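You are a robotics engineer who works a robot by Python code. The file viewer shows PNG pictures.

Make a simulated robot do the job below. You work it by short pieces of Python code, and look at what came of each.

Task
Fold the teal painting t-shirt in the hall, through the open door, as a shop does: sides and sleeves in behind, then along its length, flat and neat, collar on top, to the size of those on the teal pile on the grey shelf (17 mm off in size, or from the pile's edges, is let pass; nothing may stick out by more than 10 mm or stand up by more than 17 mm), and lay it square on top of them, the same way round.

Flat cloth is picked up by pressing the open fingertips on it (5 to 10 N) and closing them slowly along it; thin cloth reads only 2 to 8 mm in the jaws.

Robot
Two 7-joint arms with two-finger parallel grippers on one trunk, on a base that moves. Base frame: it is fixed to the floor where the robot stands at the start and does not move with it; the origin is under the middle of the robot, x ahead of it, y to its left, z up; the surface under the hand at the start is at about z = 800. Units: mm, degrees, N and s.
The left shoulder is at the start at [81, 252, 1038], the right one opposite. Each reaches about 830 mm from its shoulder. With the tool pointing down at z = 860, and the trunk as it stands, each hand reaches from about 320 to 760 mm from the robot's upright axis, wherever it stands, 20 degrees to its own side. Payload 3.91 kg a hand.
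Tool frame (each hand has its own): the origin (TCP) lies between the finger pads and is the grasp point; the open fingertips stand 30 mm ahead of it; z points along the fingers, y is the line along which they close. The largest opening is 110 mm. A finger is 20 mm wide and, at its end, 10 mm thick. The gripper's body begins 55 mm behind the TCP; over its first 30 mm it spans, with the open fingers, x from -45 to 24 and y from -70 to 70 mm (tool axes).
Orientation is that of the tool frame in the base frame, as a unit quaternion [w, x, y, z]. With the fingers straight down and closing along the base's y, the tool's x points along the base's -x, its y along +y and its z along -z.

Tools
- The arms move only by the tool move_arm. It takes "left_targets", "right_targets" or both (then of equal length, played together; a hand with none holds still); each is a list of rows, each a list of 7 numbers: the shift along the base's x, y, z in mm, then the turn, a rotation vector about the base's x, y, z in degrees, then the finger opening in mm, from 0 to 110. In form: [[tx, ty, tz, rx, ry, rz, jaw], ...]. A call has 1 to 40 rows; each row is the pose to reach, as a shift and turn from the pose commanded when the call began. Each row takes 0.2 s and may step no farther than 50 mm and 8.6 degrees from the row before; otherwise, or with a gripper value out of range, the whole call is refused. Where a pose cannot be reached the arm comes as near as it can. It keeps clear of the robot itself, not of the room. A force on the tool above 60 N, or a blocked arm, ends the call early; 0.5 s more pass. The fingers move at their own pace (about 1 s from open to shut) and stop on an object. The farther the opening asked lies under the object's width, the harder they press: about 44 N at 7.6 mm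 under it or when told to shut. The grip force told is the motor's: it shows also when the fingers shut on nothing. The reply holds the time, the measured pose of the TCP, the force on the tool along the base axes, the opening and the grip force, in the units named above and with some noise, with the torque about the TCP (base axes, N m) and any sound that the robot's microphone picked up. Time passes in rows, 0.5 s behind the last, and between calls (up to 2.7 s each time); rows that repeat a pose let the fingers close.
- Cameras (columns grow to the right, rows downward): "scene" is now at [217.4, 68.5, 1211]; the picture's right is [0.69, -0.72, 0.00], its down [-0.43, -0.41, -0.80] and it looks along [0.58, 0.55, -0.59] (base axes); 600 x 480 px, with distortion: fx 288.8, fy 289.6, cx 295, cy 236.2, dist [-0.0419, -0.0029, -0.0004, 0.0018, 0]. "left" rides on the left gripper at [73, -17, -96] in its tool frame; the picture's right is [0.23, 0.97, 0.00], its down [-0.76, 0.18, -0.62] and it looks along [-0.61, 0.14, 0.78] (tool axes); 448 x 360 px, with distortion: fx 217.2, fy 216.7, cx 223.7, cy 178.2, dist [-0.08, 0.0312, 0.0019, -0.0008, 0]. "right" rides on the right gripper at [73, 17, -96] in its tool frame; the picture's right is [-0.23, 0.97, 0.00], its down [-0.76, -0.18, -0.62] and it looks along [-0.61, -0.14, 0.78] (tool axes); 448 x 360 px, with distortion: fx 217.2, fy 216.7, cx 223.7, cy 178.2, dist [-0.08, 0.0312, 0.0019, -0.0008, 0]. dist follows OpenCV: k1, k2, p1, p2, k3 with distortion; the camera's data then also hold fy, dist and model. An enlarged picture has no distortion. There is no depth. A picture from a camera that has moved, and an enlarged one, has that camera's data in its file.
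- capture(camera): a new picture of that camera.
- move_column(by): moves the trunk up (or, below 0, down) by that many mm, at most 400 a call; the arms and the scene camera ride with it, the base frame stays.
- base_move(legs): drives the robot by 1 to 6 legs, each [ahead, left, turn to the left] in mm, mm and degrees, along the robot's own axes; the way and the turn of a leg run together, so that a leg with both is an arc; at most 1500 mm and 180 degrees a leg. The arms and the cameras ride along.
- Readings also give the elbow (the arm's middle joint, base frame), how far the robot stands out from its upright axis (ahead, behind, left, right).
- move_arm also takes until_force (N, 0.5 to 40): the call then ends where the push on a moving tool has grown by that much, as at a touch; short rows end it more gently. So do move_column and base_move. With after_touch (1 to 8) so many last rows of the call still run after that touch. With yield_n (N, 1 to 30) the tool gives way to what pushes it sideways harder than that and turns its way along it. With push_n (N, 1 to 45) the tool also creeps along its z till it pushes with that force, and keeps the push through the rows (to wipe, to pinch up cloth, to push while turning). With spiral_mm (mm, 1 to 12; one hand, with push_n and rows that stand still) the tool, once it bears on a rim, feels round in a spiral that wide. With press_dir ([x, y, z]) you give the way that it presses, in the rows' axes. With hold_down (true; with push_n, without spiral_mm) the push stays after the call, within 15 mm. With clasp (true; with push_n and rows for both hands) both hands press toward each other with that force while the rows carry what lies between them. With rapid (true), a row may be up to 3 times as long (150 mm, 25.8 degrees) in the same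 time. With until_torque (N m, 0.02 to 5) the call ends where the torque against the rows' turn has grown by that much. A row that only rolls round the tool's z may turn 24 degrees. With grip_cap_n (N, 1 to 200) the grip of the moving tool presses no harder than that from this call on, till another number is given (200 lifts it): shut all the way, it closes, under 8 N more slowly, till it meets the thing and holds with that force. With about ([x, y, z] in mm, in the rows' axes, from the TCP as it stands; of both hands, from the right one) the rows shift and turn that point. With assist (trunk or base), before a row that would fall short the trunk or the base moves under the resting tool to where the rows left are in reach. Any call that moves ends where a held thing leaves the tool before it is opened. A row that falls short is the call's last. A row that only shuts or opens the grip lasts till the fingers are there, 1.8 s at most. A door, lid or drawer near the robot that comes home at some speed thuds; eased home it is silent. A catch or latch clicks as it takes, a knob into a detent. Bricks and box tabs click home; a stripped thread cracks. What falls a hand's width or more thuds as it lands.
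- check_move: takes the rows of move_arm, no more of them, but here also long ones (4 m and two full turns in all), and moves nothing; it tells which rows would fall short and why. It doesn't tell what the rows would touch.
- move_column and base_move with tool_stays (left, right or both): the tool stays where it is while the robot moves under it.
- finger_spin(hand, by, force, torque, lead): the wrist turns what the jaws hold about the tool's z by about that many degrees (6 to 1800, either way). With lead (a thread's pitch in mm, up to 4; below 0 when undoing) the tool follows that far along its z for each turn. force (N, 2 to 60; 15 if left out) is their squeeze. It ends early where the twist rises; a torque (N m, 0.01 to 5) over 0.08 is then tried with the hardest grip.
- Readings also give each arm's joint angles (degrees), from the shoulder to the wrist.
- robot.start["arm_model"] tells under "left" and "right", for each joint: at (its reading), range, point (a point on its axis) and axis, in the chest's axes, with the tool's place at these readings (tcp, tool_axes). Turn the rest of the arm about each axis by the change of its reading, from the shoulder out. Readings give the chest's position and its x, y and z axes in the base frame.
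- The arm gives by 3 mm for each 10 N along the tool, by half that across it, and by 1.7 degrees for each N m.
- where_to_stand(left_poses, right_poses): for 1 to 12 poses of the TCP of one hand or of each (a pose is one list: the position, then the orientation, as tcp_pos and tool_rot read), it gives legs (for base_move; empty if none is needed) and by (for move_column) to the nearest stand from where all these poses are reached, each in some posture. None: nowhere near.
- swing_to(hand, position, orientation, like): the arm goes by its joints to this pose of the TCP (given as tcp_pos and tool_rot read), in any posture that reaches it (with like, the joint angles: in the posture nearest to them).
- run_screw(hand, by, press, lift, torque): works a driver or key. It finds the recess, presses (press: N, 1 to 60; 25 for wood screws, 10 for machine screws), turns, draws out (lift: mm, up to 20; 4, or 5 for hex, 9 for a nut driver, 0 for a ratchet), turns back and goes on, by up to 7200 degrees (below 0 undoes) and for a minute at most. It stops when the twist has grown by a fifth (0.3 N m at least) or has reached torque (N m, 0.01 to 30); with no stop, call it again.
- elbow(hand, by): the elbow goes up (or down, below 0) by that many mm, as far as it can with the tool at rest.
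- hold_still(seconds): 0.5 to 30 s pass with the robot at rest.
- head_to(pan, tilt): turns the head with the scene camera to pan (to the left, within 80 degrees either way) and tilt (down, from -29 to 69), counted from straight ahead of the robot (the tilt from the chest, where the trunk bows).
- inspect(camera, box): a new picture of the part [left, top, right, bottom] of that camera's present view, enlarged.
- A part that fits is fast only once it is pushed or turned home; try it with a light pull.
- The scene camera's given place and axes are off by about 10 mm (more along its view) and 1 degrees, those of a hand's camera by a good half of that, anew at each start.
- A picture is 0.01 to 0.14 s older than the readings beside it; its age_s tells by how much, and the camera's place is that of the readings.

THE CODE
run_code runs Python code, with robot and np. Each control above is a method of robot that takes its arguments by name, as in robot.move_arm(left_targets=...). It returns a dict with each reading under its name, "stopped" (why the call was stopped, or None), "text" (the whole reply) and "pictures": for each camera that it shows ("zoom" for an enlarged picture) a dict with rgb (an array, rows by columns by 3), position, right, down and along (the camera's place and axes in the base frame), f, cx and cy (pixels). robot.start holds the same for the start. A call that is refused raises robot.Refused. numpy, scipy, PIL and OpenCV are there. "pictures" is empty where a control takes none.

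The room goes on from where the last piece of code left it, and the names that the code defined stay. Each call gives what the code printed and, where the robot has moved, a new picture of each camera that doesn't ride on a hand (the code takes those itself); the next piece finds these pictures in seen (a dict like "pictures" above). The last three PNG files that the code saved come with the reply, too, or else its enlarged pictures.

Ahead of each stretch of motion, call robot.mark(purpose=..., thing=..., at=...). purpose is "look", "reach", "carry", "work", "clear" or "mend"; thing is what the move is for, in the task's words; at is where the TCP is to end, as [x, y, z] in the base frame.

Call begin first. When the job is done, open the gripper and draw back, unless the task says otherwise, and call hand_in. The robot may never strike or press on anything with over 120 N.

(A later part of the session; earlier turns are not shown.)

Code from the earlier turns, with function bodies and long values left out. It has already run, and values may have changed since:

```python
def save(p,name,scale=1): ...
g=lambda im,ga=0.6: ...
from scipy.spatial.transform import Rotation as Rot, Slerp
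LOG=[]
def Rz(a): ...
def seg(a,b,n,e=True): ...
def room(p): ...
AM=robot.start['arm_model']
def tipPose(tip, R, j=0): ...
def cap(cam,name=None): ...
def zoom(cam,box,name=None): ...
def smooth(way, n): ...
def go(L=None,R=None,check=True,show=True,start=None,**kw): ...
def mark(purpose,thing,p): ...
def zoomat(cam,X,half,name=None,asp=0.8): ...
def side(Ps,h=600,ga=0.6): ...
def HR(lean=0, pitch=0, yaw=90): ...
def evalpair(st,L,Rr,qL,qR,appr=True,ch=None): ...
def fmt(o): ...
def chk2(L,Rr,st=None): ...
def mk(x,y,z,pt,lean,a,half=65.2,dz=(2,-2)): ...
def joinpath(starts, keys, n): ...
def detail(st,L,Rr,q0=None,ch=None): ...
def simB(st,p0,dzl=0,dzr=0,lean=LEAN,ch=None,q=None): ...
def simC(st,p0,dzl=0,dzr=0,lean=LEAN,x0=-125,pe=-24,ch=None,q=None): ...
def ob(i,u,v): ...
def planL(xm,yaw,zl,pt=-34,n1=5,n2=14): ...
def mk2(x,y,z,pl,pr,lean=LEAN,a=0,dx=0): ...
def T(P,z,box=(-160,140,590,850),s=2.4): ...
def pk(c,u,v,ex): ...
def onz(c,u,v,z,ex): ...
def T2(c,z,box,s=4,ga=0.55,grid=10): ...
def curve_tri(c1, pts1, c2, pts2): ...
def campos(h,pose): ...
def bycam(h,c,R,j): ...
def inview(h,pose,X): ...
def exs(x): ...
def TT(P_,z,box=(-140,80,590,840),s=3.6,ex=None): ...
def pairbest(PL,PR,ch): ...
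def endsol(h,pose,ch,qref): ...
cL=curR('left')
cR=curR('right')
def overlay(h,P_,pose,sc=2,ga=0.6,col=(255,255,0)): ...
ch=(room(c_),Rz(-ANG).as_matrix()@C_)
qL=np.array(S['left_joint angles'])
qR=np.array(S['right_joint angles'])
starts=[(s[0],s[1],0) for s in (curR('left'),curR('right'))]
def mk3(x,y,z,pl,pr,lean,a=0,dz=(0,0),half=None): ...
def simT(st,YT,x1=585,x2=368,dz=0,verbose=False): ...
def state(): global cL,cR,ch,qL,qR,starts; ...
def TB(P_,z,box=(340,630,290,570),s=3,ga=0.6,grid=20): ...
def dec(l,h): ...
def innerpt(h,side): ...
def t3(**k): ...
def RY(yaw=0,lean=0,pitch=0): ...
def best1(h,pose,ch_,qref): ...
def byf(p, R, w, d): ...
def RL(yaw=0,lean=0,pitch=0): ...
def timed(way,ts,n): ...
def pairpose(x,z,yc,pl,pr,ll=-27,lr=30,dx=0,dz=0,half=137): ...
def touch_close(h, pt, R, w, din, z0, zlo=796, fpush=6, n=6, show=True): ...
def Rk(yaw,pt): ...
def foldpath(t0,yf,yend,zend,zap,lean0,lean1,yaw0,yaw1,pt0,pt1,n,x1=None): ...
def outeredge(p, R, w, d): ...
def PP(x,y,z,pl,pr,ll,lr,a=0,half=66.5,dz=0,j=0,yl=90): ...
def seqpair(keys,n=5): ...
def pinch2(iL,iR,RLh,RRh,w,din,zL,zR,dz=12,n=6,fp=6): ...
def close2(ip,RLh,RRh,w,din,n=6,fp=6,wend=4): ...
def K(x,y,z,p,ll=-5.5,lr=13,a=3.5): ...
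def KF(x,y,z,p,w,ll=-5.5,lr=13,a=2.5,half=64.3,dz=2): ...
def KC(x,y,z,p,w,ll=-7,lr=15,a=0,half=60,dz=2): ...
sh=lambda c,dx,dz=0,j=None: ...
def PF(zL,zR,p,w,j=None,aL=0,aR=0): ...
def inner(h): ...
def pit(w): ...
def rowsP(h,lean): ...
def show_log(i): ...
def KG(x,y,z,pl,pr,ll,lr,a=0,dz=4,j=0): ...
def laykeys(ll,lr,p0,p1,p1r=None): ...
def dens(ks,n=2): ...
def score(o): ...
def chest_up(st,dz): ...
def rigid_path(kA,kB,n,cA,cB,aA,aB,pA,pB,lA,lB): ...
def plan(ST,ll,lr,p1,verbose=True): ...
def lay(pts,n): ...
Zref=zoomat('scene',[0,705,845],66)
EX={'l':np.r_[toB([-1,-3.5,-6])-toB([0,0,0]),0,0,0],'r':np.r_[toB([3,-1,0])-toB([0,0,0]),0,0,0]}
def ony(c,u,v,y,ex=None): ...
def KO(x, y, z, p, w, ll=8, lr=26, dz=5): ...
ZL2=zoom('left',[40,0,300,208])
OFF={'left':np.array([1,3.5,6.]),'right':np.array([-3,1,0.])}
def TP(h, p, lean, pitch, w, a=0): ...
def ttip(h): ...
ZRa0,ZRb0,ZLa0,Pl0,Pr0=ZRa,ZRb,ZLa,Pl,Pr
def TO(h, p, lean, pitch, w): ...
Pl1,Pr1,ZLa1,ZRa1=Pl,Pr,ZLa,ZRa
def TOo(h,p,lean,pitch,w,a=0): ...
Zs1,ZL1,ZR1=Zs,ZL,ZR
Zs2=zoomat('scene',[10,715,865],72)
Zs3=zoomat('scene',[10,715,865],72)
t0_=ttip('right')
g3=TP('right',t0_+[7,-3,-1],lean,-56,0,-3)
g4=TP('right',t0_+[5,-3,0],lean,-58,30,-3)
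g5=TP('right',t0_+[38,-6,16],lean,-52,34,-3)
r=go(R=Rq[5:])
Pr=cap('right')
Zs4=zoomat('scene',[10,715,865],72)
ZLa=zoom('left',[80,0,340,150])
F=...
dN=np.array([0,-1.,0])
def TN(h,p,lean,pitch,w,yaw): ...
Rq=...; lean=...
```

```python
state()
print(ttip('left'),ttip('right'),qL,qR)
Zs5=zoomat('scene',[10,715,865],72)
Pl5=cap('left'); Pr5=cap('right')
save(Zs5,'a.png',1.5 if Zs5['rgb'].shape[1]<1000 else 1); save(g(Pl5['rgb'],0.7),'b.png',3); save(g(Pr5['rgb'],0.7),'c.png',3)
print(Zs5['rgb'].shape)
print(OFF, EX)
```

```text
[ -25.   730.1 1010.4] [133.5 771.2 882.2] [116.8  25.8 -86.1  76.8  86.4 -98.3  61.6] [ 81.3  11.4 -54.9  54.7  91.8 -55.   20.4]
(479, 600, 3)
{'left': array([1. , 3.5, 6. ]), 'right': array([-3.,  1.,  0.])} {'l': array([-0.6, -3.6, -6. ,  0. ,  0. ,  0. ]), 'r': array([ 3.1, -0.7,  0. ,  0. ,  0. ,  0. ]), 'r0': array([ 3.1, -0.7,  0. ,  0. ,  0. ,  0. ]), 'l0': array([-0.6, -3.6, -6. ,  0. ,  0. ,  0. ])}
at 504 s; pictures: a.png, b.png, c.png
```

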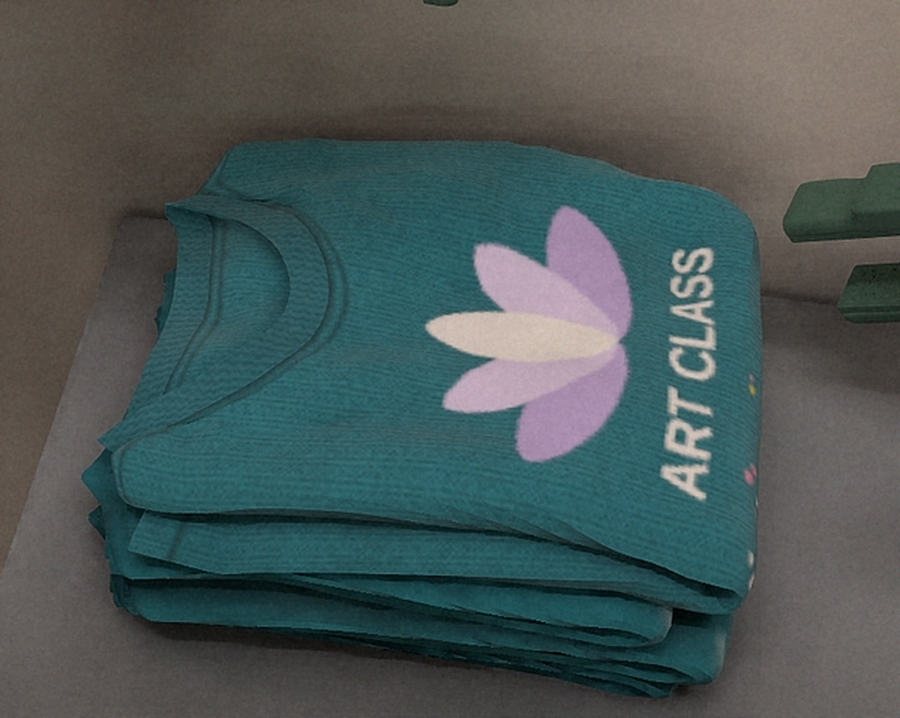

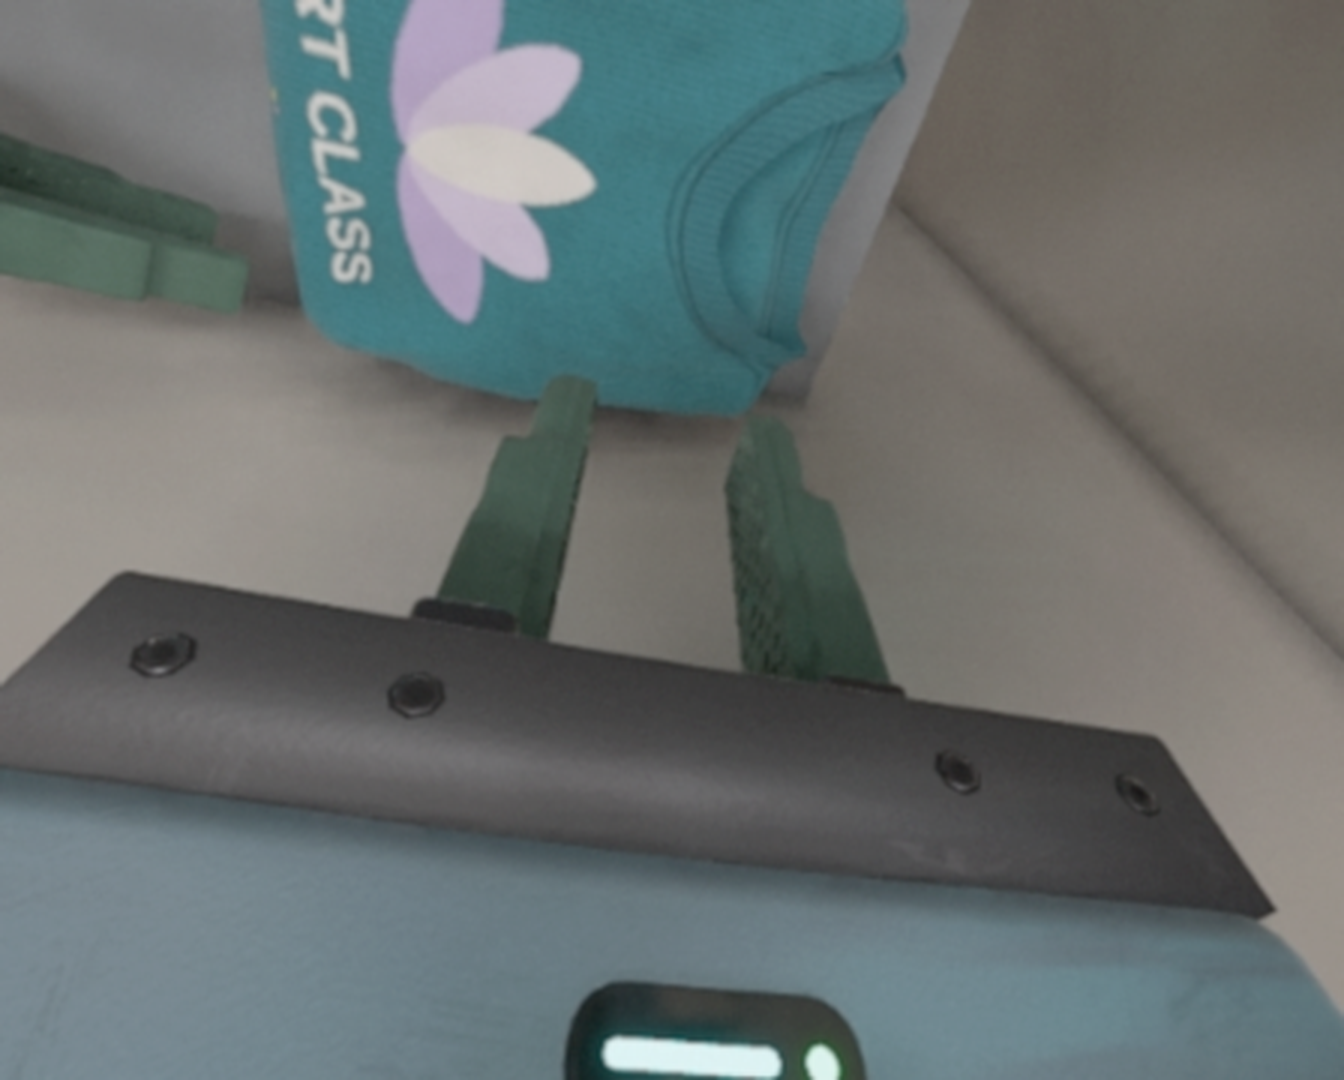

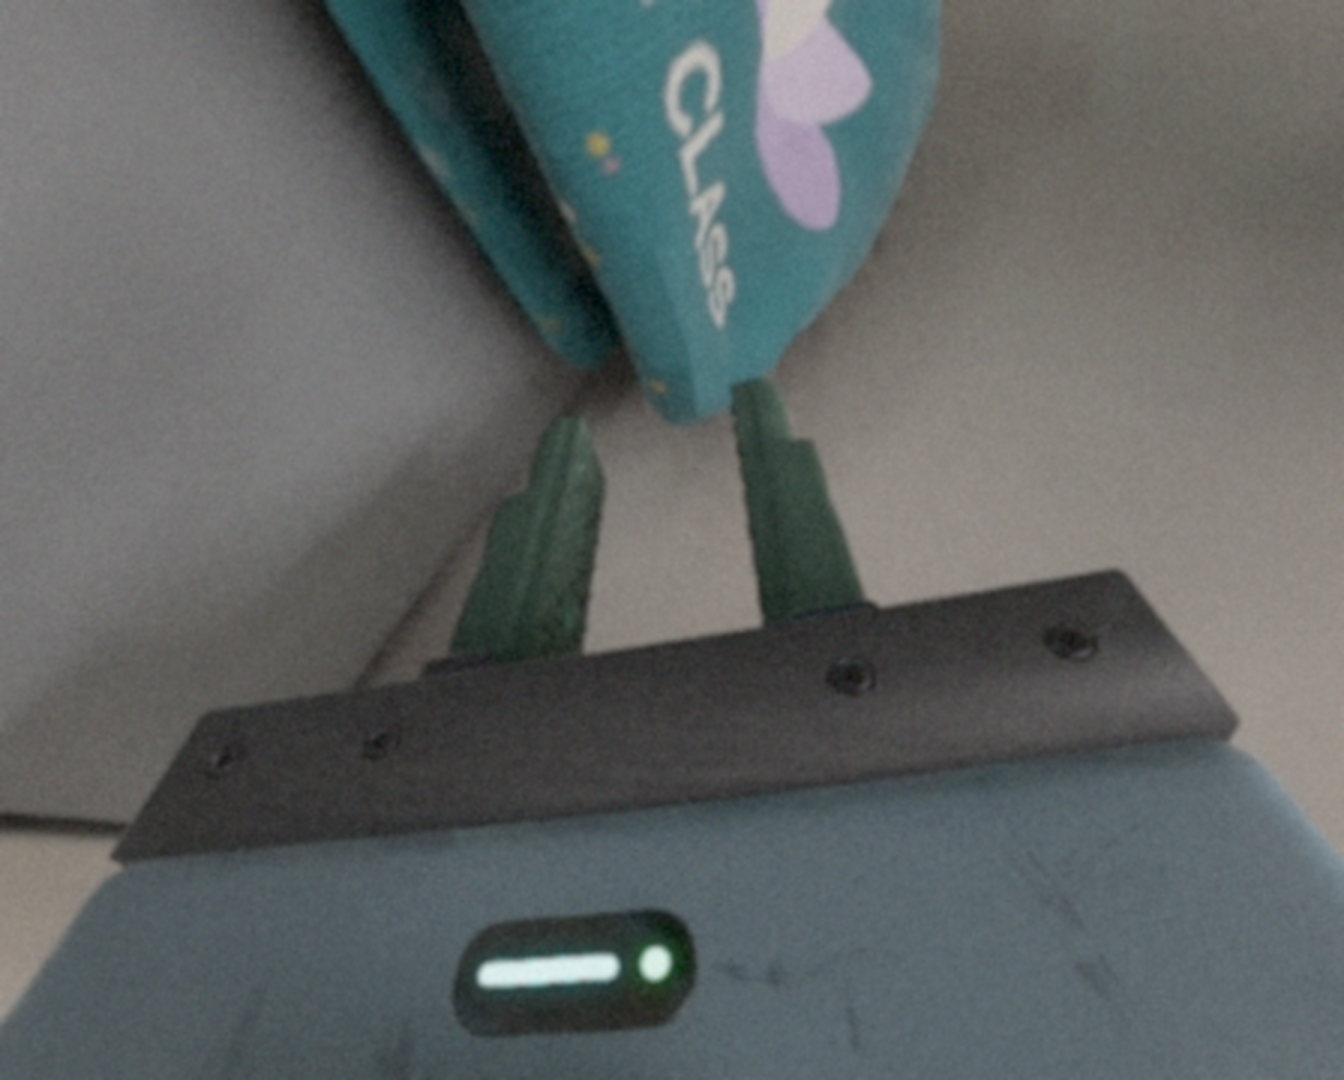

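```python
G=globals()
names=[k for k,v in list(G.items()) if isinstance(v,dict) and 'rgb' in v]
print(len(names))
for k in names[-60:]:
    v=G[k]
    try: print(k,v['rgb'].shape,np.round(room(np.array(v['position']))),round(v['f']) if 'f' in v else None, v.get('stand'))
    except Exception as e: print(k,e)
print(len(LOG)); 
for l in LOG[-15:]: print(str(l)[:200])
```

```text
90
PR9 (360, 448, 3) [ 274.  541. 1082.] 217 3
P9 (480, 600, 3) [  43.  331. 1187.] 289 3
Zq (358, 448, 3) [-68. 518. 976.] 1266 14
P10 (480, 600, 3) [ -56.  274. 1251.] 289 3
P11 (480, 600, 3) [ 220.  309. 1188.] 289 4
PL11 (360, 448, 3) [ 275.  414. 1031.] 217 4
PR11 (360, 448, 3) [ 516.  310. 1082.] 217 4
PL (360, 448, 3) [ 351.  439. 1142.] 217 13
PR (360, 448, 3) [ 328.  273. 1119.] 217 13
PS (480, 600, 3) [ 246.  240. 1192.] 289 7
Cc (358, 448, 3) [ 547.  234. 1000.] 554 6
Dd (358, 448, 3) [ 547.  234. 1000.] 417 6
C9 (480, 600, 3) [  44.  342. 1190.] 289 3
C10 (480, 600, 3) [ -63.  278. 1261.] 289 3
Ee (358, 448, 3) [ 578.  444. 1029.] 354 6
Pl (360, 448, 3) [   1.  652. 1134.] 217 14
Pr (360, 448, 3) [190. 661. 956.] 217 14
V (480, 600, 3) [ 245.  240. 1194.] 289 7
Zr (358, 448, 3) [392. 484. 998.] 328 10
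Zs (479, 600, 3) [  29.  298. 1336.] 1198 14
P_ (358, 448, 3) [567. 149. 998.] 311 9
Zl2 (358, 448, 3) [ -83.  765. 1124.] 283 8
Pz (480, 600, 3) [  39.  345. 1253.] 289 8
Zs2 (479, 600, 3) [  29.  298. 1336.] 1198 14
Ps (480, 600, 3) [  29.  298. 1337.] 289 14
ZR (358, 448, 3) [ 185.  488. 1010.] 430 14
ZL (358, 448, 3) [ 157.  675. 1044.] 383 14
ZR2 (358, 448, 3) [ -99.  517. 1012.] 342 14
ZL2 (358, 448, 3) [ -66.  686. 1041.] 354 14
ZR1 (358, 448, 3) [ 185.  488. 1010.] 430 14
Zn (479, 600, 3) [ 226.  298. 1191.] 1898 12
Zf (479, 600, 3) [ 224.  285. 1190.] 2504 10
Zh (479, 600, 3) [ 198.  361. 1187.] 2126 11
Z1 (479, 600, 3) [ 202.  214. 1193.] 857 13
Zf0 (479, 600, 3) [ 203.  214. 1191.] 1389 13
Zn0 (479, 600, 3) [ 203.  214. 1191.] 3452 13
Zr0 (358, 448, 3) [578. 279. 957.] 367 13
Zl0 (358, 448, 3) [605. 448. 979.] 490 13
Pl0 (360, 448, 3) [ -66.  686. 1041.] 217 14
Pr0 (360, 448, 3) [ -99.  517. 1012.] 217 14
ZRa (358, 448, 3) [146. 679. 947.] 465 14
Pl1 (360, 448, 3) [ -74.  684. 1020.] 217 14
Pr1 (360, 448, 3) [-93. 515. 987.] 217 14
ZRb (358, 448, 3) [ -99.  517. 1012.] 1099 14
Pl2 (360, 448, 3) [580. 446. 969.] 217 13
Pr2 (360, 448, 3) [546. 276. 954.] 217 13
Zref (479, 600, 3) [  29.  298. 1337.] 1302 14
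ZL1 (358, 448, 3) [ 157.  675. 1044.] 383 14
ZLa (358, 448, 3) [   1.  652. 1134.] 354 14
ZRa0 (358, 448, 3) [ -99.  517. 1012.] 924 14
ZRb0 (358, 448, 3) [ -99.  517. 1012.] 1099 14
ZLa0 (358, 448, 3) [ -66.  686. 1041.] 630 14
ZLa1 (358, 448, 3) [ -74.  684. 1020.] 548 14
ZRa1 (358, 448, 3) [-93. 515. 987.] 559 14
Zs1 (479, 600, 3) [  29.  297. 1337.] 1232 14
Zs3 (479, 600, 3) [  29.  298. 1336.] 1198 14
Zs4 (479, 600, 3) [  29.  297. 1337.] 1198 14
Zs5 (479, 600, 3) [  29.  297. 1337.] 1198 14
Pl5 (360, 448, 3) [   1.  652. 1134.] 217 14
Pr5 (360, 448, 3) [190. 661. 956.] 217 14
167
{'stopped': None, 'text': "time_s: 468.5\nleft_tcp_pos: [-118.0, 765.2, 936.6]\nleft_tool_rot: [-0.055, 0.737, -0.664, -0.114]\nleft_wrist_force: [0.3, -0.2, 0.2]\nleft_ft_torque: [-0.01, -0.06, -0.02
{'stopped': None, 'text': "time_s: 471.1\nleft_tcp_pos: [-141.3, 759.6, 920.4]\nleft_tool_rot: [-0.02, 0.743, -0.665, -0.076]\nleft_wrist_force: [0.7, -0.4, 1.0]\nleft_ft_torque: [0.06, -0.05, -0.02]\
{'stopped': None, 'text': "time_s: 475.2\nleft_tcp_pos: [-156.1, 761.9, 912.6]\nleft_tool_rot: [0.005, 0.739, -0.666, -0.098]\nleft_wrist_force: [0.1, -0.4, 0.6]\nleft_ft_torque: [0.04, 0.01, 0.0]\nle
{'stopped': None, 'text': "time_s: 478.0\nleft_tcp_pos: [-185.8, 753.9, 961.7]\nleft_tool_rot: [0.033, 0.736, -0.665, -0.12]\nleft_wrist_force: [-0.1, -0.4, 0.2]\nleft_ft_torque: [0.05, 0.0, -0.01]\nl
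{'stopped': None, 'text': "time_s: 479.7\nleft_tcp_pos: [-150.1, 758.7, 935.1]\nleft_tool_rot: [-0.02, 0.743, -0.667, -0.057]\nleft_wrist_force: [-0.3, -0.6, 0.3]\nleft_ft_torque: [0.08, -0.03, 0.0]\n
{'stopped': None, 'text': "time_s: 481.2\nleft_tcp_pos: [-150.2, 758.8, 897.4]\nleft_tool_rot: [-0.026, 0.745, -0.663, -0.069]\nleft_wrist_force: [-0.1, -0.5, 0.9]\nleft_ft_torque: [0.05, 0.0, -0.01]\
{'stopped': None, 'text': "time_s: 483.1\nleft_tcp_pos: [-158.1, 758.6, 896.6]\nleft_tool_rot: [-0.024, 0.742, -0.666, -0.07]\nleft_wrist_force: [0.3, -0.4, 0.8]\nleft_ft_torque: [0.04, 0.03, -0.01]\n
{'stopped': None, 'text': "time_s: 485.5\nleft_tcp_pos: [-182.8, 755.4, 917.4]\nleft_tool_rot: [0.005, 0.739, -0.666, -0.096]\nleft_wrist_force: [0.0, -0.8, 0.5]\nleft_ft_torque: [0.08, -0.03, -0.02]\
{'stopped': None, 'text': "time_s: 488.8\nleft_tcp_pos: [-191.8, 751.7, 941.2]\nleft_tool_rot: [0.023, 0.736, -0.666, -0.117]\nleft_wrist_force: [0.3, -0.5, 0.5]\nleft_ft_torque: [0.06, 0.04, 0.0]\nle
{'stopped': None, 'text': "time_s: 491.6\nleft_tcp_pos: [38.0, 777.0, 974.3]\nleft_tool_rot: [-0.003, 0.728, -0.668, -0.157]\nleft_wrist_force: [-0.1, -0.7, 0.3]\nleft_ft_torque: [0.09, -0.01, -0.02]\
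{'stopped': None, 'text': "time_s: 494.8\nleft_tcp_pos: [-104.4, 724.2, 1046.2]\nleft_tool_rot: [0.004, 0.743, -0.667, -0.054]\nleft_wrist_force: [0.2, -0.5, 0.2]\nleft_ft_torque: [0.07, 0.04, 0.0]\nl
{'stopped': None, 'text': "time_s: 498.9\nleft_tcp_pos: [-104.4, 724.2, 1046.2]\nleft_tool_rot: [0.004, 0.743, -0.667, -0.054]\nleft_wrist_force: [-0.3, -0.5, 0.2]\nleft_ft_torque: [0.08, -0.03, 0.0]\
{'stopped': None, 'text': "time_s: 500.8\nleft_tcp_pos: [-104.3, 724.2, 1046.1]\nleft_tool_rot: [0.004, 0.743, -0.667, -0.054]\nleft_wrist_force: [0.1, -0.2, 0.2]\nleft_ft_torque: [0.03, 0.03, 0.0]\nl
{'stopped': None, 'text': "time_s: 502.1\nleft_tcp_pos: [-104.4, 724.2, 1046.2]\nleft_tool_rot: [0.004, 0.743, -0.667, -0.054]\nleft_wrist_force: [-0.1, -0.4, 0.0]\nleft_ft_torque: [0.06, 0.0, 0.0]\nl
{'stopped': None, 'text': "time_s: 503.9\nleft_tcp_pos: [-104.3, 724.2, 1046.2]\nleft_tool_rot: [0.004, 0.743, -0.667, -0.054]\nleft_wrist_force: [0.2, -0.4, 0.0]\nleft_ft_torque: [0.06, 0.04, 0.0]\nl
at 504 s; pictures: none, as the robot has not moved
```

```python
save(side([Zs1,Zs2,Zs3],520,0.8),'a.png')
save(side([ZL2,ZLa0,ZLa1],520,0.7),'b.png')
save(side([ZL1,ZLa,Zref],520,0.7),'c.png')
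```

```text
at 504 s; pictures: a.png, b.png, c.png
```

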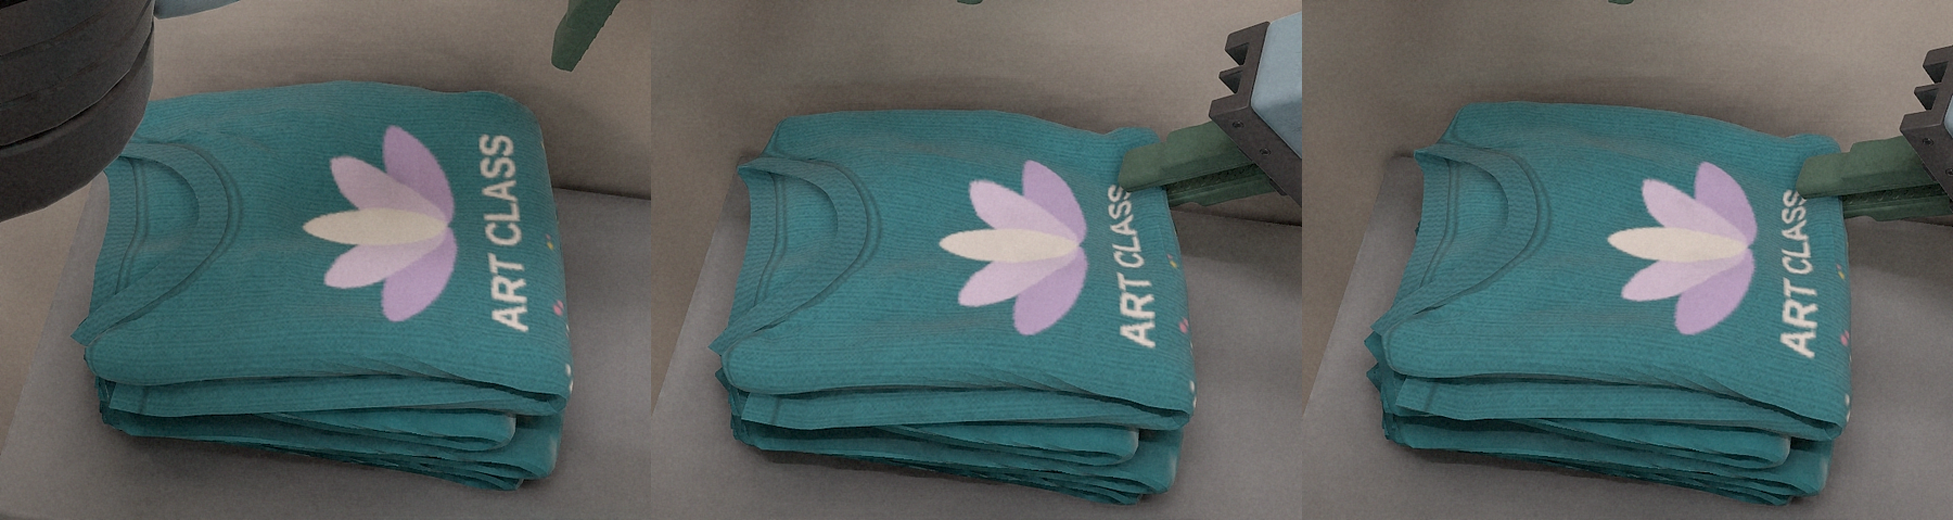

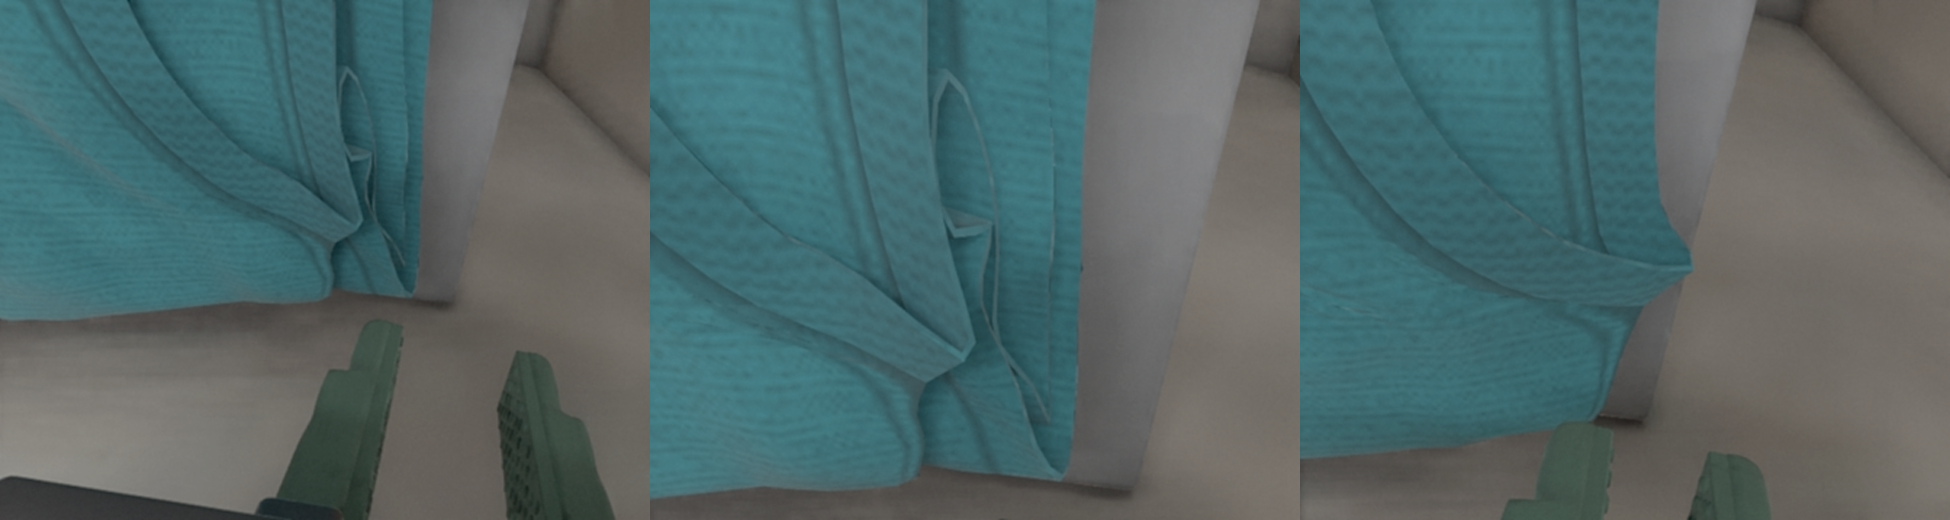

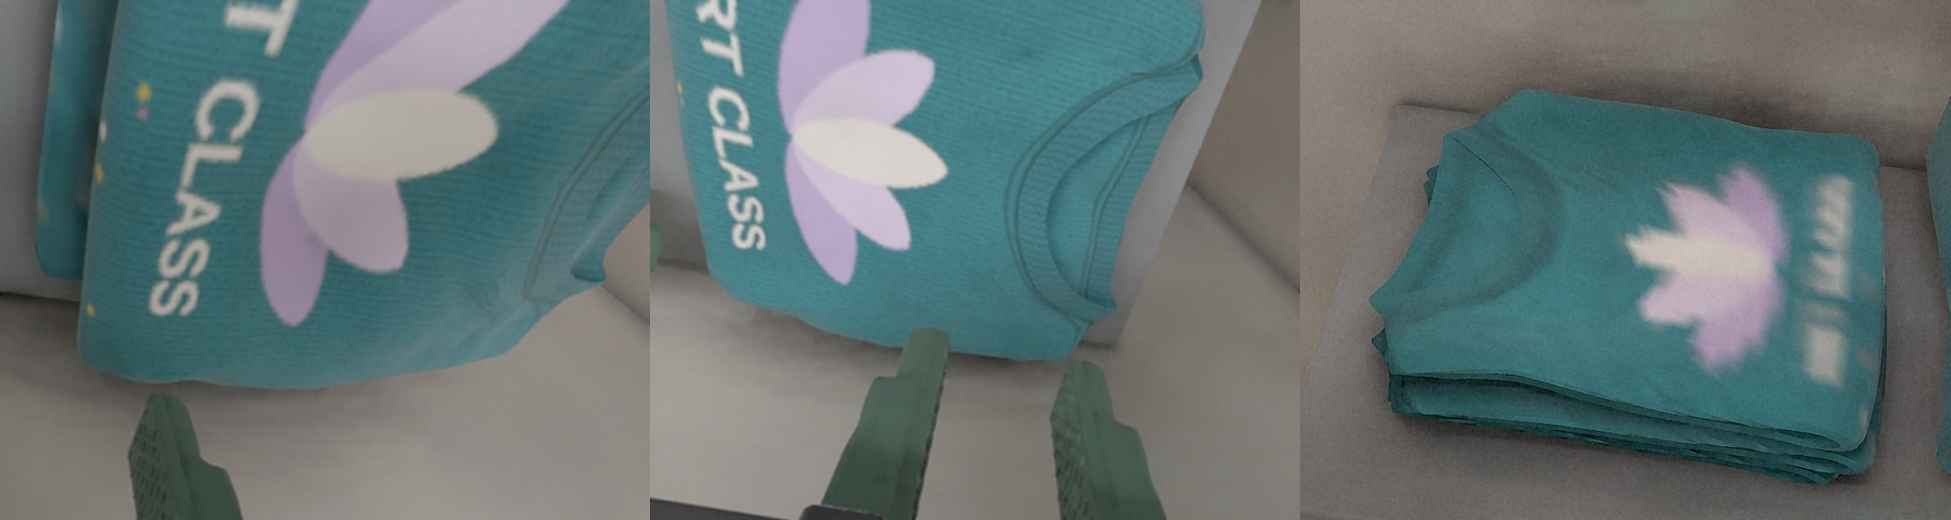

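```python
PZ={'s':(Zs1,520),'l':(ZLa0,520),'r':(ZRa0,520)}
for z in (848,853,858,863):
    print(z,'hem far corner',np.round(onz('l',412,478,z,EX),1),'hem far edge',np.round(onz('l',275,467,z,EX),1),'shoulder',np.round(onz('l',255,485,z+10,EX),1))
for z in (846,851): print('hem near corner s1',np.round(onz('s',110,406,z,EX),1), np.round(onz('s',190,414,z,EX),1))
PZ={'s':(Zs5,718),'l':(Pl5,1080),'r':(Pr5,1080)}
for z in (846,851,856): print('hem near corner now',np.round(onz('s',130,553,z,EX),1), np.round(onz('s',220,572,z,EX),1),np.round(onz('s',450,575,z,EX),1))
for z in (856,862,868): print('top near edge now',[np.round(onz('s',u,v,z,EX),1) for u,v in ((135,505),(200,513),(330,512),(450,525))])
def HH(lean,a,pitch=0,yaw=180): return Rz(a)*HR(lean,pitch,yaw)
def TH(h,p,lean,a,w,pitch=0,yaw=180): return tipPose(np.array(p,float)+OFF[h],HH(lean,a,pitch,yaw),w)
for lean in (45,55,65,75):
  for a in (0,10,20,30):
    for pitch in (0,-10):
        end=TH('right',(-45,650,865),lean,a,24,pitch)
        pre=TH('right',(-40,620,885),lean,a,24,pitch)
        mid=(np.array([110,640,960.]),Slerp([0,1],Rot.concatenate([cR[1],pre[1]]))(0.45),30)
        R_=smooth([cR,mid,pre,end],24); L_=[cL]*len(R_)
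        o=evalpair(None,L_,R_,qL,qR,False,ch); print(lean,a,pitch,fmt(o))
```

```text
848 hem far corner [-107.  798.  848.] hem far edge [-75.9 799.3 848. ] shoulder [-71.7 798.2 858. ]
853 hem far corner [-106.  795.  853.] hem far edge [-75.8 796.3 853. ] shoulder [-71.6 795.  863. ]
858 hem far corner [-105.  792.  858.] hem far edge [-75.6 793.3 858. ] shoulder [-71.5 791.9 868. ]
863 hem far corner [-104.   789.1  863. ] hem far edge [-75.4 790.3 863. ] shoulder [-71.5 788.8 873. ]
hem near corner s1 [-84.2 617.  846. ] [-48.9 619.4 846. ]
hem near corner s1 [-83.1 613.9 851. ] [-48.1 616.2 851. ]
hem near corner now [-84.8 629.1 846. ] [-54.  627.2 846. ] [ 20.3 639.9 846. ]
hem near corner now [-83.7 625.9 851. ] [-53.1 624.  851. ] [ 20.4 636.5 851. ]
hem near corner now [-82.5 622.6 856. ] [-52.3 620.8 856. ] [ 20.5 633.2 856. ]
top near edge now [array([-85.4, 641.5, 856. ]), array([-63.6, 642.3, 856. ]), array([-21.5, 650.5, 856. ]), array([ 18.1, 652.6, 856. ])]
top near edge now [array([-84. , 637.4, 862. ]), array([-62.4, 638.2, 862. ]), array([-20.9, 646.3, 862. ]), array([ 18.2, 648.3, 862. ])]
top near edge now [array([-82.6, 633.3, 868. ]), array([-61.3, 634. , 868. ]), array([-20.2, 642.1, 868. ]), array([ 18.3, 644.1, 868. ])]
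45 0 0 l err 0 jm 17 wall 50 furn 280 body 214 | r err 0 jm 10 wall 57 furn 126 body 145 | pair 48
45 0 -10 l err 0 jm 17 wall 50 furn 280 body 214 | r err 0 jm 16 wall 57 furn 125 body 154 | pair 59
45 10 0 l err 0 jm 17 wall 50 furn 280 body 214 | r err 0 jm 15 wall 57 furn 126 body 153 | pair 51
45 10 -10 l err 0 jm 17 wall 50 furn 280 body 214 | r err 0 jm 20 wall 57 furn 125 body 162 | pair 61
45 20 0 l err 0 jm 17 wall 50 furn 280 body 214 | r err 0 jm 20 wall 57 furn 125 body 161 | pair 54
45 20 -10 l err 0 jm 17 wall 50 furn 280 body 214 | r err 0 jm 24 wall 57 furn 125 body 170 | pair 62
45 30 0 l err 0 jm 17 wall 50 furn 280 body 214 | r err 0 jm 24 wall 57 furn 125 body 170 | pair 56
45 30 -10 l err 0 jm 17 wall 50 furn 280 body 214 | r err 0 jm 28 wall 57 furn 123 body 180 | pair 64
55 0 0 l err 0 jm 17 wall 50 furn 280 body 214 | r err 0 jm 9 wall 57 furn 126 body 139 | pair 61
55 0 -10 l err 0 jm 17 wall 50 furn 280 body 214 | r err 0 jm 14 wall 57 furn 126 body 146 | pair 71
55 10 0 l err 0 jm 17 wall 50 furn 280 body 214 | r err 0 jm 15 wall 57 furn 126 body 149 | pair 65
55 10 -10 l err 0 jm 17 wall 50 furn 280 body 214 | r err 0 jm 20 wall 57 furn 125 body 156 | pair 76
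55 20 0 l err 0 jm 17 wall 50 furn 280 body 214 | r err 0 jm 21 wall 57 furn 125 body 158 | pair 70
55 20 -10 l err 0 jm 17 wall 50 furn 280 body 214 | r err 0 jm 26 wall 57 furn 125 body 165 | pair 79
55 30 0 l err 0 jm 17 wall 50 furn 280 body 214 | r err 0 jm 26 wall 57 furn 123 body 168 | pair 74
55 30 -10 l err 0 jm 17 wall 50 furn 280 body 214 | r err 0 jm 30 wall 57 furn 114 body 174 | pair 81
65 0 0 l err 0 jm 17 wall 50 furn 280 body 214 | r err 0 jm 8 wall 56 furn 126 body 136 | pair 74
65 0 -10 l err 0 jm 17 wall 50 furn 280 body 214 | r err 0 jm 12 wall 56 furn 126 body 141 | pair 84
65 10 0 l err 0 jm 17 wall 50 furn 280 body 214 | r err 0 jm 15 wall 56 furn 126 body 146 | pair 81
65 10 -10 l err 0 jm 17 wall 50 furn 280 body 214 | r err 0 jm 19 wall 56 furn 125 body 151 | pair 89
65 20 0 l err 0 jm 17 wall 50 furn 280 body 214 | r err 0 jm 22 wall 56 furn 125 body 157 | pair 86
65 20 -10 l err 0 jm 17 wall 50 furn 280 body 214 | r err 0 jm 26 wall 56 furn 121 body 161 | pair 93
65 30 0 l err 0 jm 17 wall 50 furn 280 body 214 | r err 0 jm 28 wall 56 furn 114 body 166 | pair 90
65 30 -10 l err 0 jm 17 wall 50 furn 280 body 214 | r err 0 jm 31 wall 56 furn 107 body 169 | pair 96
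75 0 0 l err 0 jm 17 wall 50 furn 280 body 214 | r err 0 jm 6 wall 56 furn 126 body 136 | pair 86
75 0 -10 l err 0 jm 17 wall 50 furn 280 body 214 | r err 0 jm 9 wall 56 furn 126 body 139 | pair 94
75 10 0 l err 0 jm 17 wall 50 furn 280 body 214 | r err 0 jm 14 wall 56 furn 125 body 145 | pair 92
75 10 -10 l err 0 jm 17 wall 50 furn 280 body 214 | r err 0 jm 17 wall 56 furn 123 body 149 | pair 100
75 20 0 l err 0 jm 17 wall 50 furn 280 body 214 | r err 0 jm 22 wall 56 furn 117 body 156 | pair 98
75 20 -10 l err 0 jm 17 wall 50 furn 280 body 214 | r err 0 jm 25 wall 56 furn 110 body 159 | pair 105
75 30 0 l err 0 jm 17 wall 50 furn 280 body 214 | r err 0 jm 29 wall 56 furn 95 body 163 | pair 104
75 30 -10 l err 0 jm 17 wall 50 furn 280 body 214 | r err 0 jm 31 wall 56 furn 82 body 165 | pair 109
at 504 s; pictures: none, as the robot has not moved
```

```python
print(np.array(AM['left']['range']),np.array(AM['right']['range']))
def TY(h,p,lean,pitch,w,yaw): return tipPose(np.array(p,float)+OFF[h],HR(lean,pitch,yaw),w)
for yaw in (0,180):
 for pitch in (-25,-15,-5,5):
  for lean in (0,3):
    P1=TY('left',(40,720,915),lean,pitch,110,yaw)
    L_=seg(cL,P1,14)+[TY('left',p,lean,pitch,110,yaw) for p in ((40,720,880),(40,720,852),(40,720,900),(-10,720,900),(-10,720,852),(-55,720,900),(-55,720,852))]
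    pre=TH('right',(30,560,885),65,25,24,0)
    R_=seg(cR,pre,14); R_+= [R_[-1]]*7
    o=evalpair(None,L_,R_,qL,qR,False,ch); print(yaw,pitch,lean,fmt(o),np.round(o['left']['q']))
```

```text
[[ -66.  170.]
 [ -23.  147.]
 [-147.  147.]
 [   2.  144.]
 [-164.  164.]
 [-115.  115.]
 [-172.  172.]] [[ -66.  170.]
 [ -23.  147.]
 [-147.  147.]
 [   2.  144.]
 [-164.  164.]
 [-115.  115.]
 [-172.  172.]]
0 -25 0 l err 0 jm 11 wall 24 furn 135 body 162 | r err 0 jm 23 wall 57 furn 111 body 131 | pair 73 [ 107.   16. -102.   65.   79.  -97.  -28.]
0 -25 3 l err 0 jm 12 wall 29 furn 135 body 164 | r err 0 jm 23 wall 57 furn 111 body 131 | pair 69 [ 107.   17. -103.   69.   77.  -96.  -26.]
0 -15 0 l err 0 jm 16 wall 27 furn 149 body 177 | r err 0 jm 23 wall 57 furn 111 body 131 | pair 79 [106.  22. -98.  71.  80. -91. -28.]
0 -15 3 l err 0 jm 17 wall 32 furn 148 body 179 | r err 0 jm 23 wall 57 furn 111 body 131 | pair 75 [107.  23. -99.  75.  78. -90. -26.]
0 -5 0 l err 0 jm 17 wall 30 furn 155 body 193 | r err 0 jm 23 wall 57 furn 111 body 131 | pair 85 [104.  29. -93.  76.  82. -85. -30.]
0 -5 3 l err 0 jm 17 wall 30 furn 155 body 195 | r err 0 jm 23 wall 57 furn 111 body 131 | pair 80 [105.  30. -95.  80.  80. -83. -27.]
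0 5 0 l err 0 jm 17 wall 5 furn 155 body 209 | r err 0 jm 23 wall 57 furn 111 body 131 | pair 90 [101.  34. -89.  80.  84. -79. -33.]
0 5 3 l err 0 jm 17 wall -2 furn 155 body 212 | r err 0 jm 23 wall 57 furn 111 body 131 | pair 86 [102.  36. -90.  83.  82. -77. -30.]
180 -25 0 l err 0 jm 9 wall 32 furn 135 body 164 | r err 0 jm 23 wall 57 furn 111 body 131 | pair 48 [ 104.   16.  -96.   65.   74. -100.  151.]
180 -25 3 l err 0 jm 10 wall 38 furn 135 body 167 | r err 0 jm 23 wall 57 furn 111 body 131 | pair 45 [104.  17. -97.  69.  72. -99. 153.]
180 -15 0 l err 0 jm 15 wall 31 furn 149 body 179 | r err 0 jm 23 wall 57 furn 111 body 131 | pair 61 [103.  23. -93.  71.  76. -94. 151.]
180 -15 3 l err 0 jm 16 wall 37 furn 148 body 182 | r err 0 jm 23 wall 57 furn 111 body 131 | pair 58 [103.  24. -93.  75.  74. -93. 153.]
180 -5 0 l err 0 jm 17 wall 30 furn 155 body 195 | r err 0 jm 23 wall 57 furn 111 body 131 | pair 75 [102.  29. -89.  76.  79. -88. 150.]
180 -5 3 l err 0 jm 17 wall 30 furn 154 body 198 | r err 0 jm 23 wall 57 furn 111 body 131 | pair 72 [102.  30. -90.  80.  76. -86. 152.]
180 5 0 l err 0 jm 17 wall 5 furn 153 body 209 | r err 0 jm 23 wall 57 furn 111 body 131 | pair 87 [ 99.  34. -86.  80.  82. -81. 147.]
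180 5 3 l err 0 jm 17 wall -1 furn 153 body 212 | r err 0 jm 23 wall 57 furn 111 body 131 | pair 86 [ 99.  35. -86.  83.  79. -79. 149.]
at 504 s; pictures: none, as the robot has not moved
```

```python
state()
P1=TY('left',(35,720,925),3,-8,110,0)
L_=seg(cL,P1,18)
pre=TH('right',(35,565,880),68,25,26,0)
sl=Slerp([0,1],Rot.concatenate([cR[1],pre[1]]))
m1=tipPose(np.array([160,715,912.])+OFF['right'],sl(0.25),30); m2=tipPose(np.array([130,610,905.])+OFF['right'],sl(0.65),28)
R_=smooth([cR,m1,m2,pre],18)
o=evalpair(None,L_,R_,qL,qR,False,ch); print(fmt(o))
for p in R_: print(np.round(p[0]+p[1].apply([0,0,30])-OFF['right']),end=' ')
print(); print(chk2(L_,R_)[:300])
```

```text
l err 0 jm 17 wall 34 furn 219 body 192 | r err 0 jm 20 wall 55 furn 86 body 136 | pair 115
[139. 764. 888.] [145. 756. 894.] [151. 746. 902.] [156. 734. 908.] [159. 720. 912.] [160. 704. 912.] [158. 686. 911.] [154. 665. 910.] [148. 645. 908.] [140. 626. 907.] [131. 612. 905.] [121. 600. 903.] [107. 591. 900.] [ 91. 583. 896.] [ 75. 576. 891.] [ 60. 571. 887.] [ 46. 567. 883.] [ 35. 565. 880.] 
every row is in reach
at 504 s; pictures: scene
```

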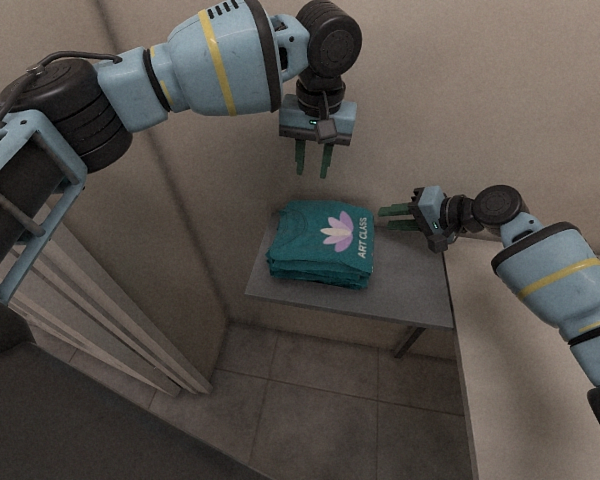

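```python
mark('reach','teal t-shirt on the pile (to press it flat and even its edges)',P1[0])
r=go(L=L_,R=R_,show=False); state()
print(r['stopped'],ttip('left'),ttip('right'))
Zs6=zoomat('scene',[10,715,865],72); Pl6=cap('left'); Pr6=cap('right')
ZR6=zoomat('right',[0,680,860],120); ZL6=zoomat('left',[-20,720,865],170)
save(Zs6,'a.png',1.5); save(g(ZL6['rgb'],0.7),'b.png',2.5); save(g(ZR6['rgb'],0.7),'c.png',2.5)
print(np.round(room(np.array(Pl6['position']))),np.round(room(np.array(Pr6['position']))))
```

```text
left err 0.1 wall 50 furn 219 jm 17 q [111.  15. -93.  68.  84. -93. -25.] elbow [-199.  555. 1166.]
  right err 0.1 wall 81 furn 86 jm 20 q [  79.   21. -100.  120.  -15.  -67.   -7.] elbow [425. 363. 993.]
Traceback (most recent call last):
  File "code310", line 2, in <module>
    r=go(L=L_,R=R_,show=False); state()
  File "code36", line 19, in go
    r=robot.move_arm(**a,**kw)
Refused: row 5 steps farther than a row can; nothing moved
at 504 s; pictures: scene
```

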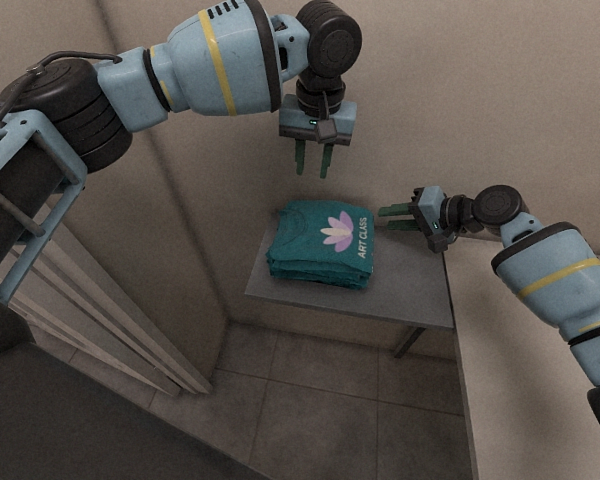

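```python
def maxstep(c,ps):
    a=[c]+list(ps); return max(np.linalg.norm(y[0]-x[0]) for x,y in zip(a,a[1:])), max(np.degrees((y[1]*x[1].inv()).magnitude()) for x,y in zip(a,a[1:]))
for n in range(19,34):
    L_=seg(cL,P1,n); R_=smooth([cR,m1,m2,pre],n)
    if max(maxstep(cL,L_)[1],maxstep(cR,R_)[1])<8.3: break
print(n,maxstep(cL,L_),maxstep(cR,R_))
r=go(L=L_,R=R_,show=False); state()
print(r['stopped'],ttip('left'),ttip('right'))
Zs6=zoomat('scene',[10,715,865],72); Pl6=cap('left'); Pr6=cap('right')
ZR6=zoomat('right',[0,680,860],120); ZL6=zoomat('left',[-20,720,865],170)
save(Zs6,'a.png',1.5); save(g(ZL6['rgb'],0.7),'b.png',2.5); save(g(ZR6['rgb'],0.7),'c.png',2.5)
print(np.round(room(np.array(Pl6['position']))),np.round(room(np.array(Pr6['position']))))
```

```text
24 (np.float64(5.664750531824526), np.float64(4.818632104247551)) (np.float64(17.384442723191597), np.float64(7.947847222456989))
  left err 0.1 wall 50 furn 219 jm 17 q [111.  15. -93.  68.  84. -93. -25.] elbow [-199.  555. 1166.]
  right err 0.2 wall 79 furn 85 jm 20 q [  79.   21. -100.  120.  -15.  -67.   -7.] elbow [425. 363. 993.]
None [ 34.6 720.9 925.3] [ 35.7 565.  880.2]
[ -19.  702. 1065.] [150. 486. 912.]
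at 509 s; pictures: scene, a.png, b.png, c.png
```

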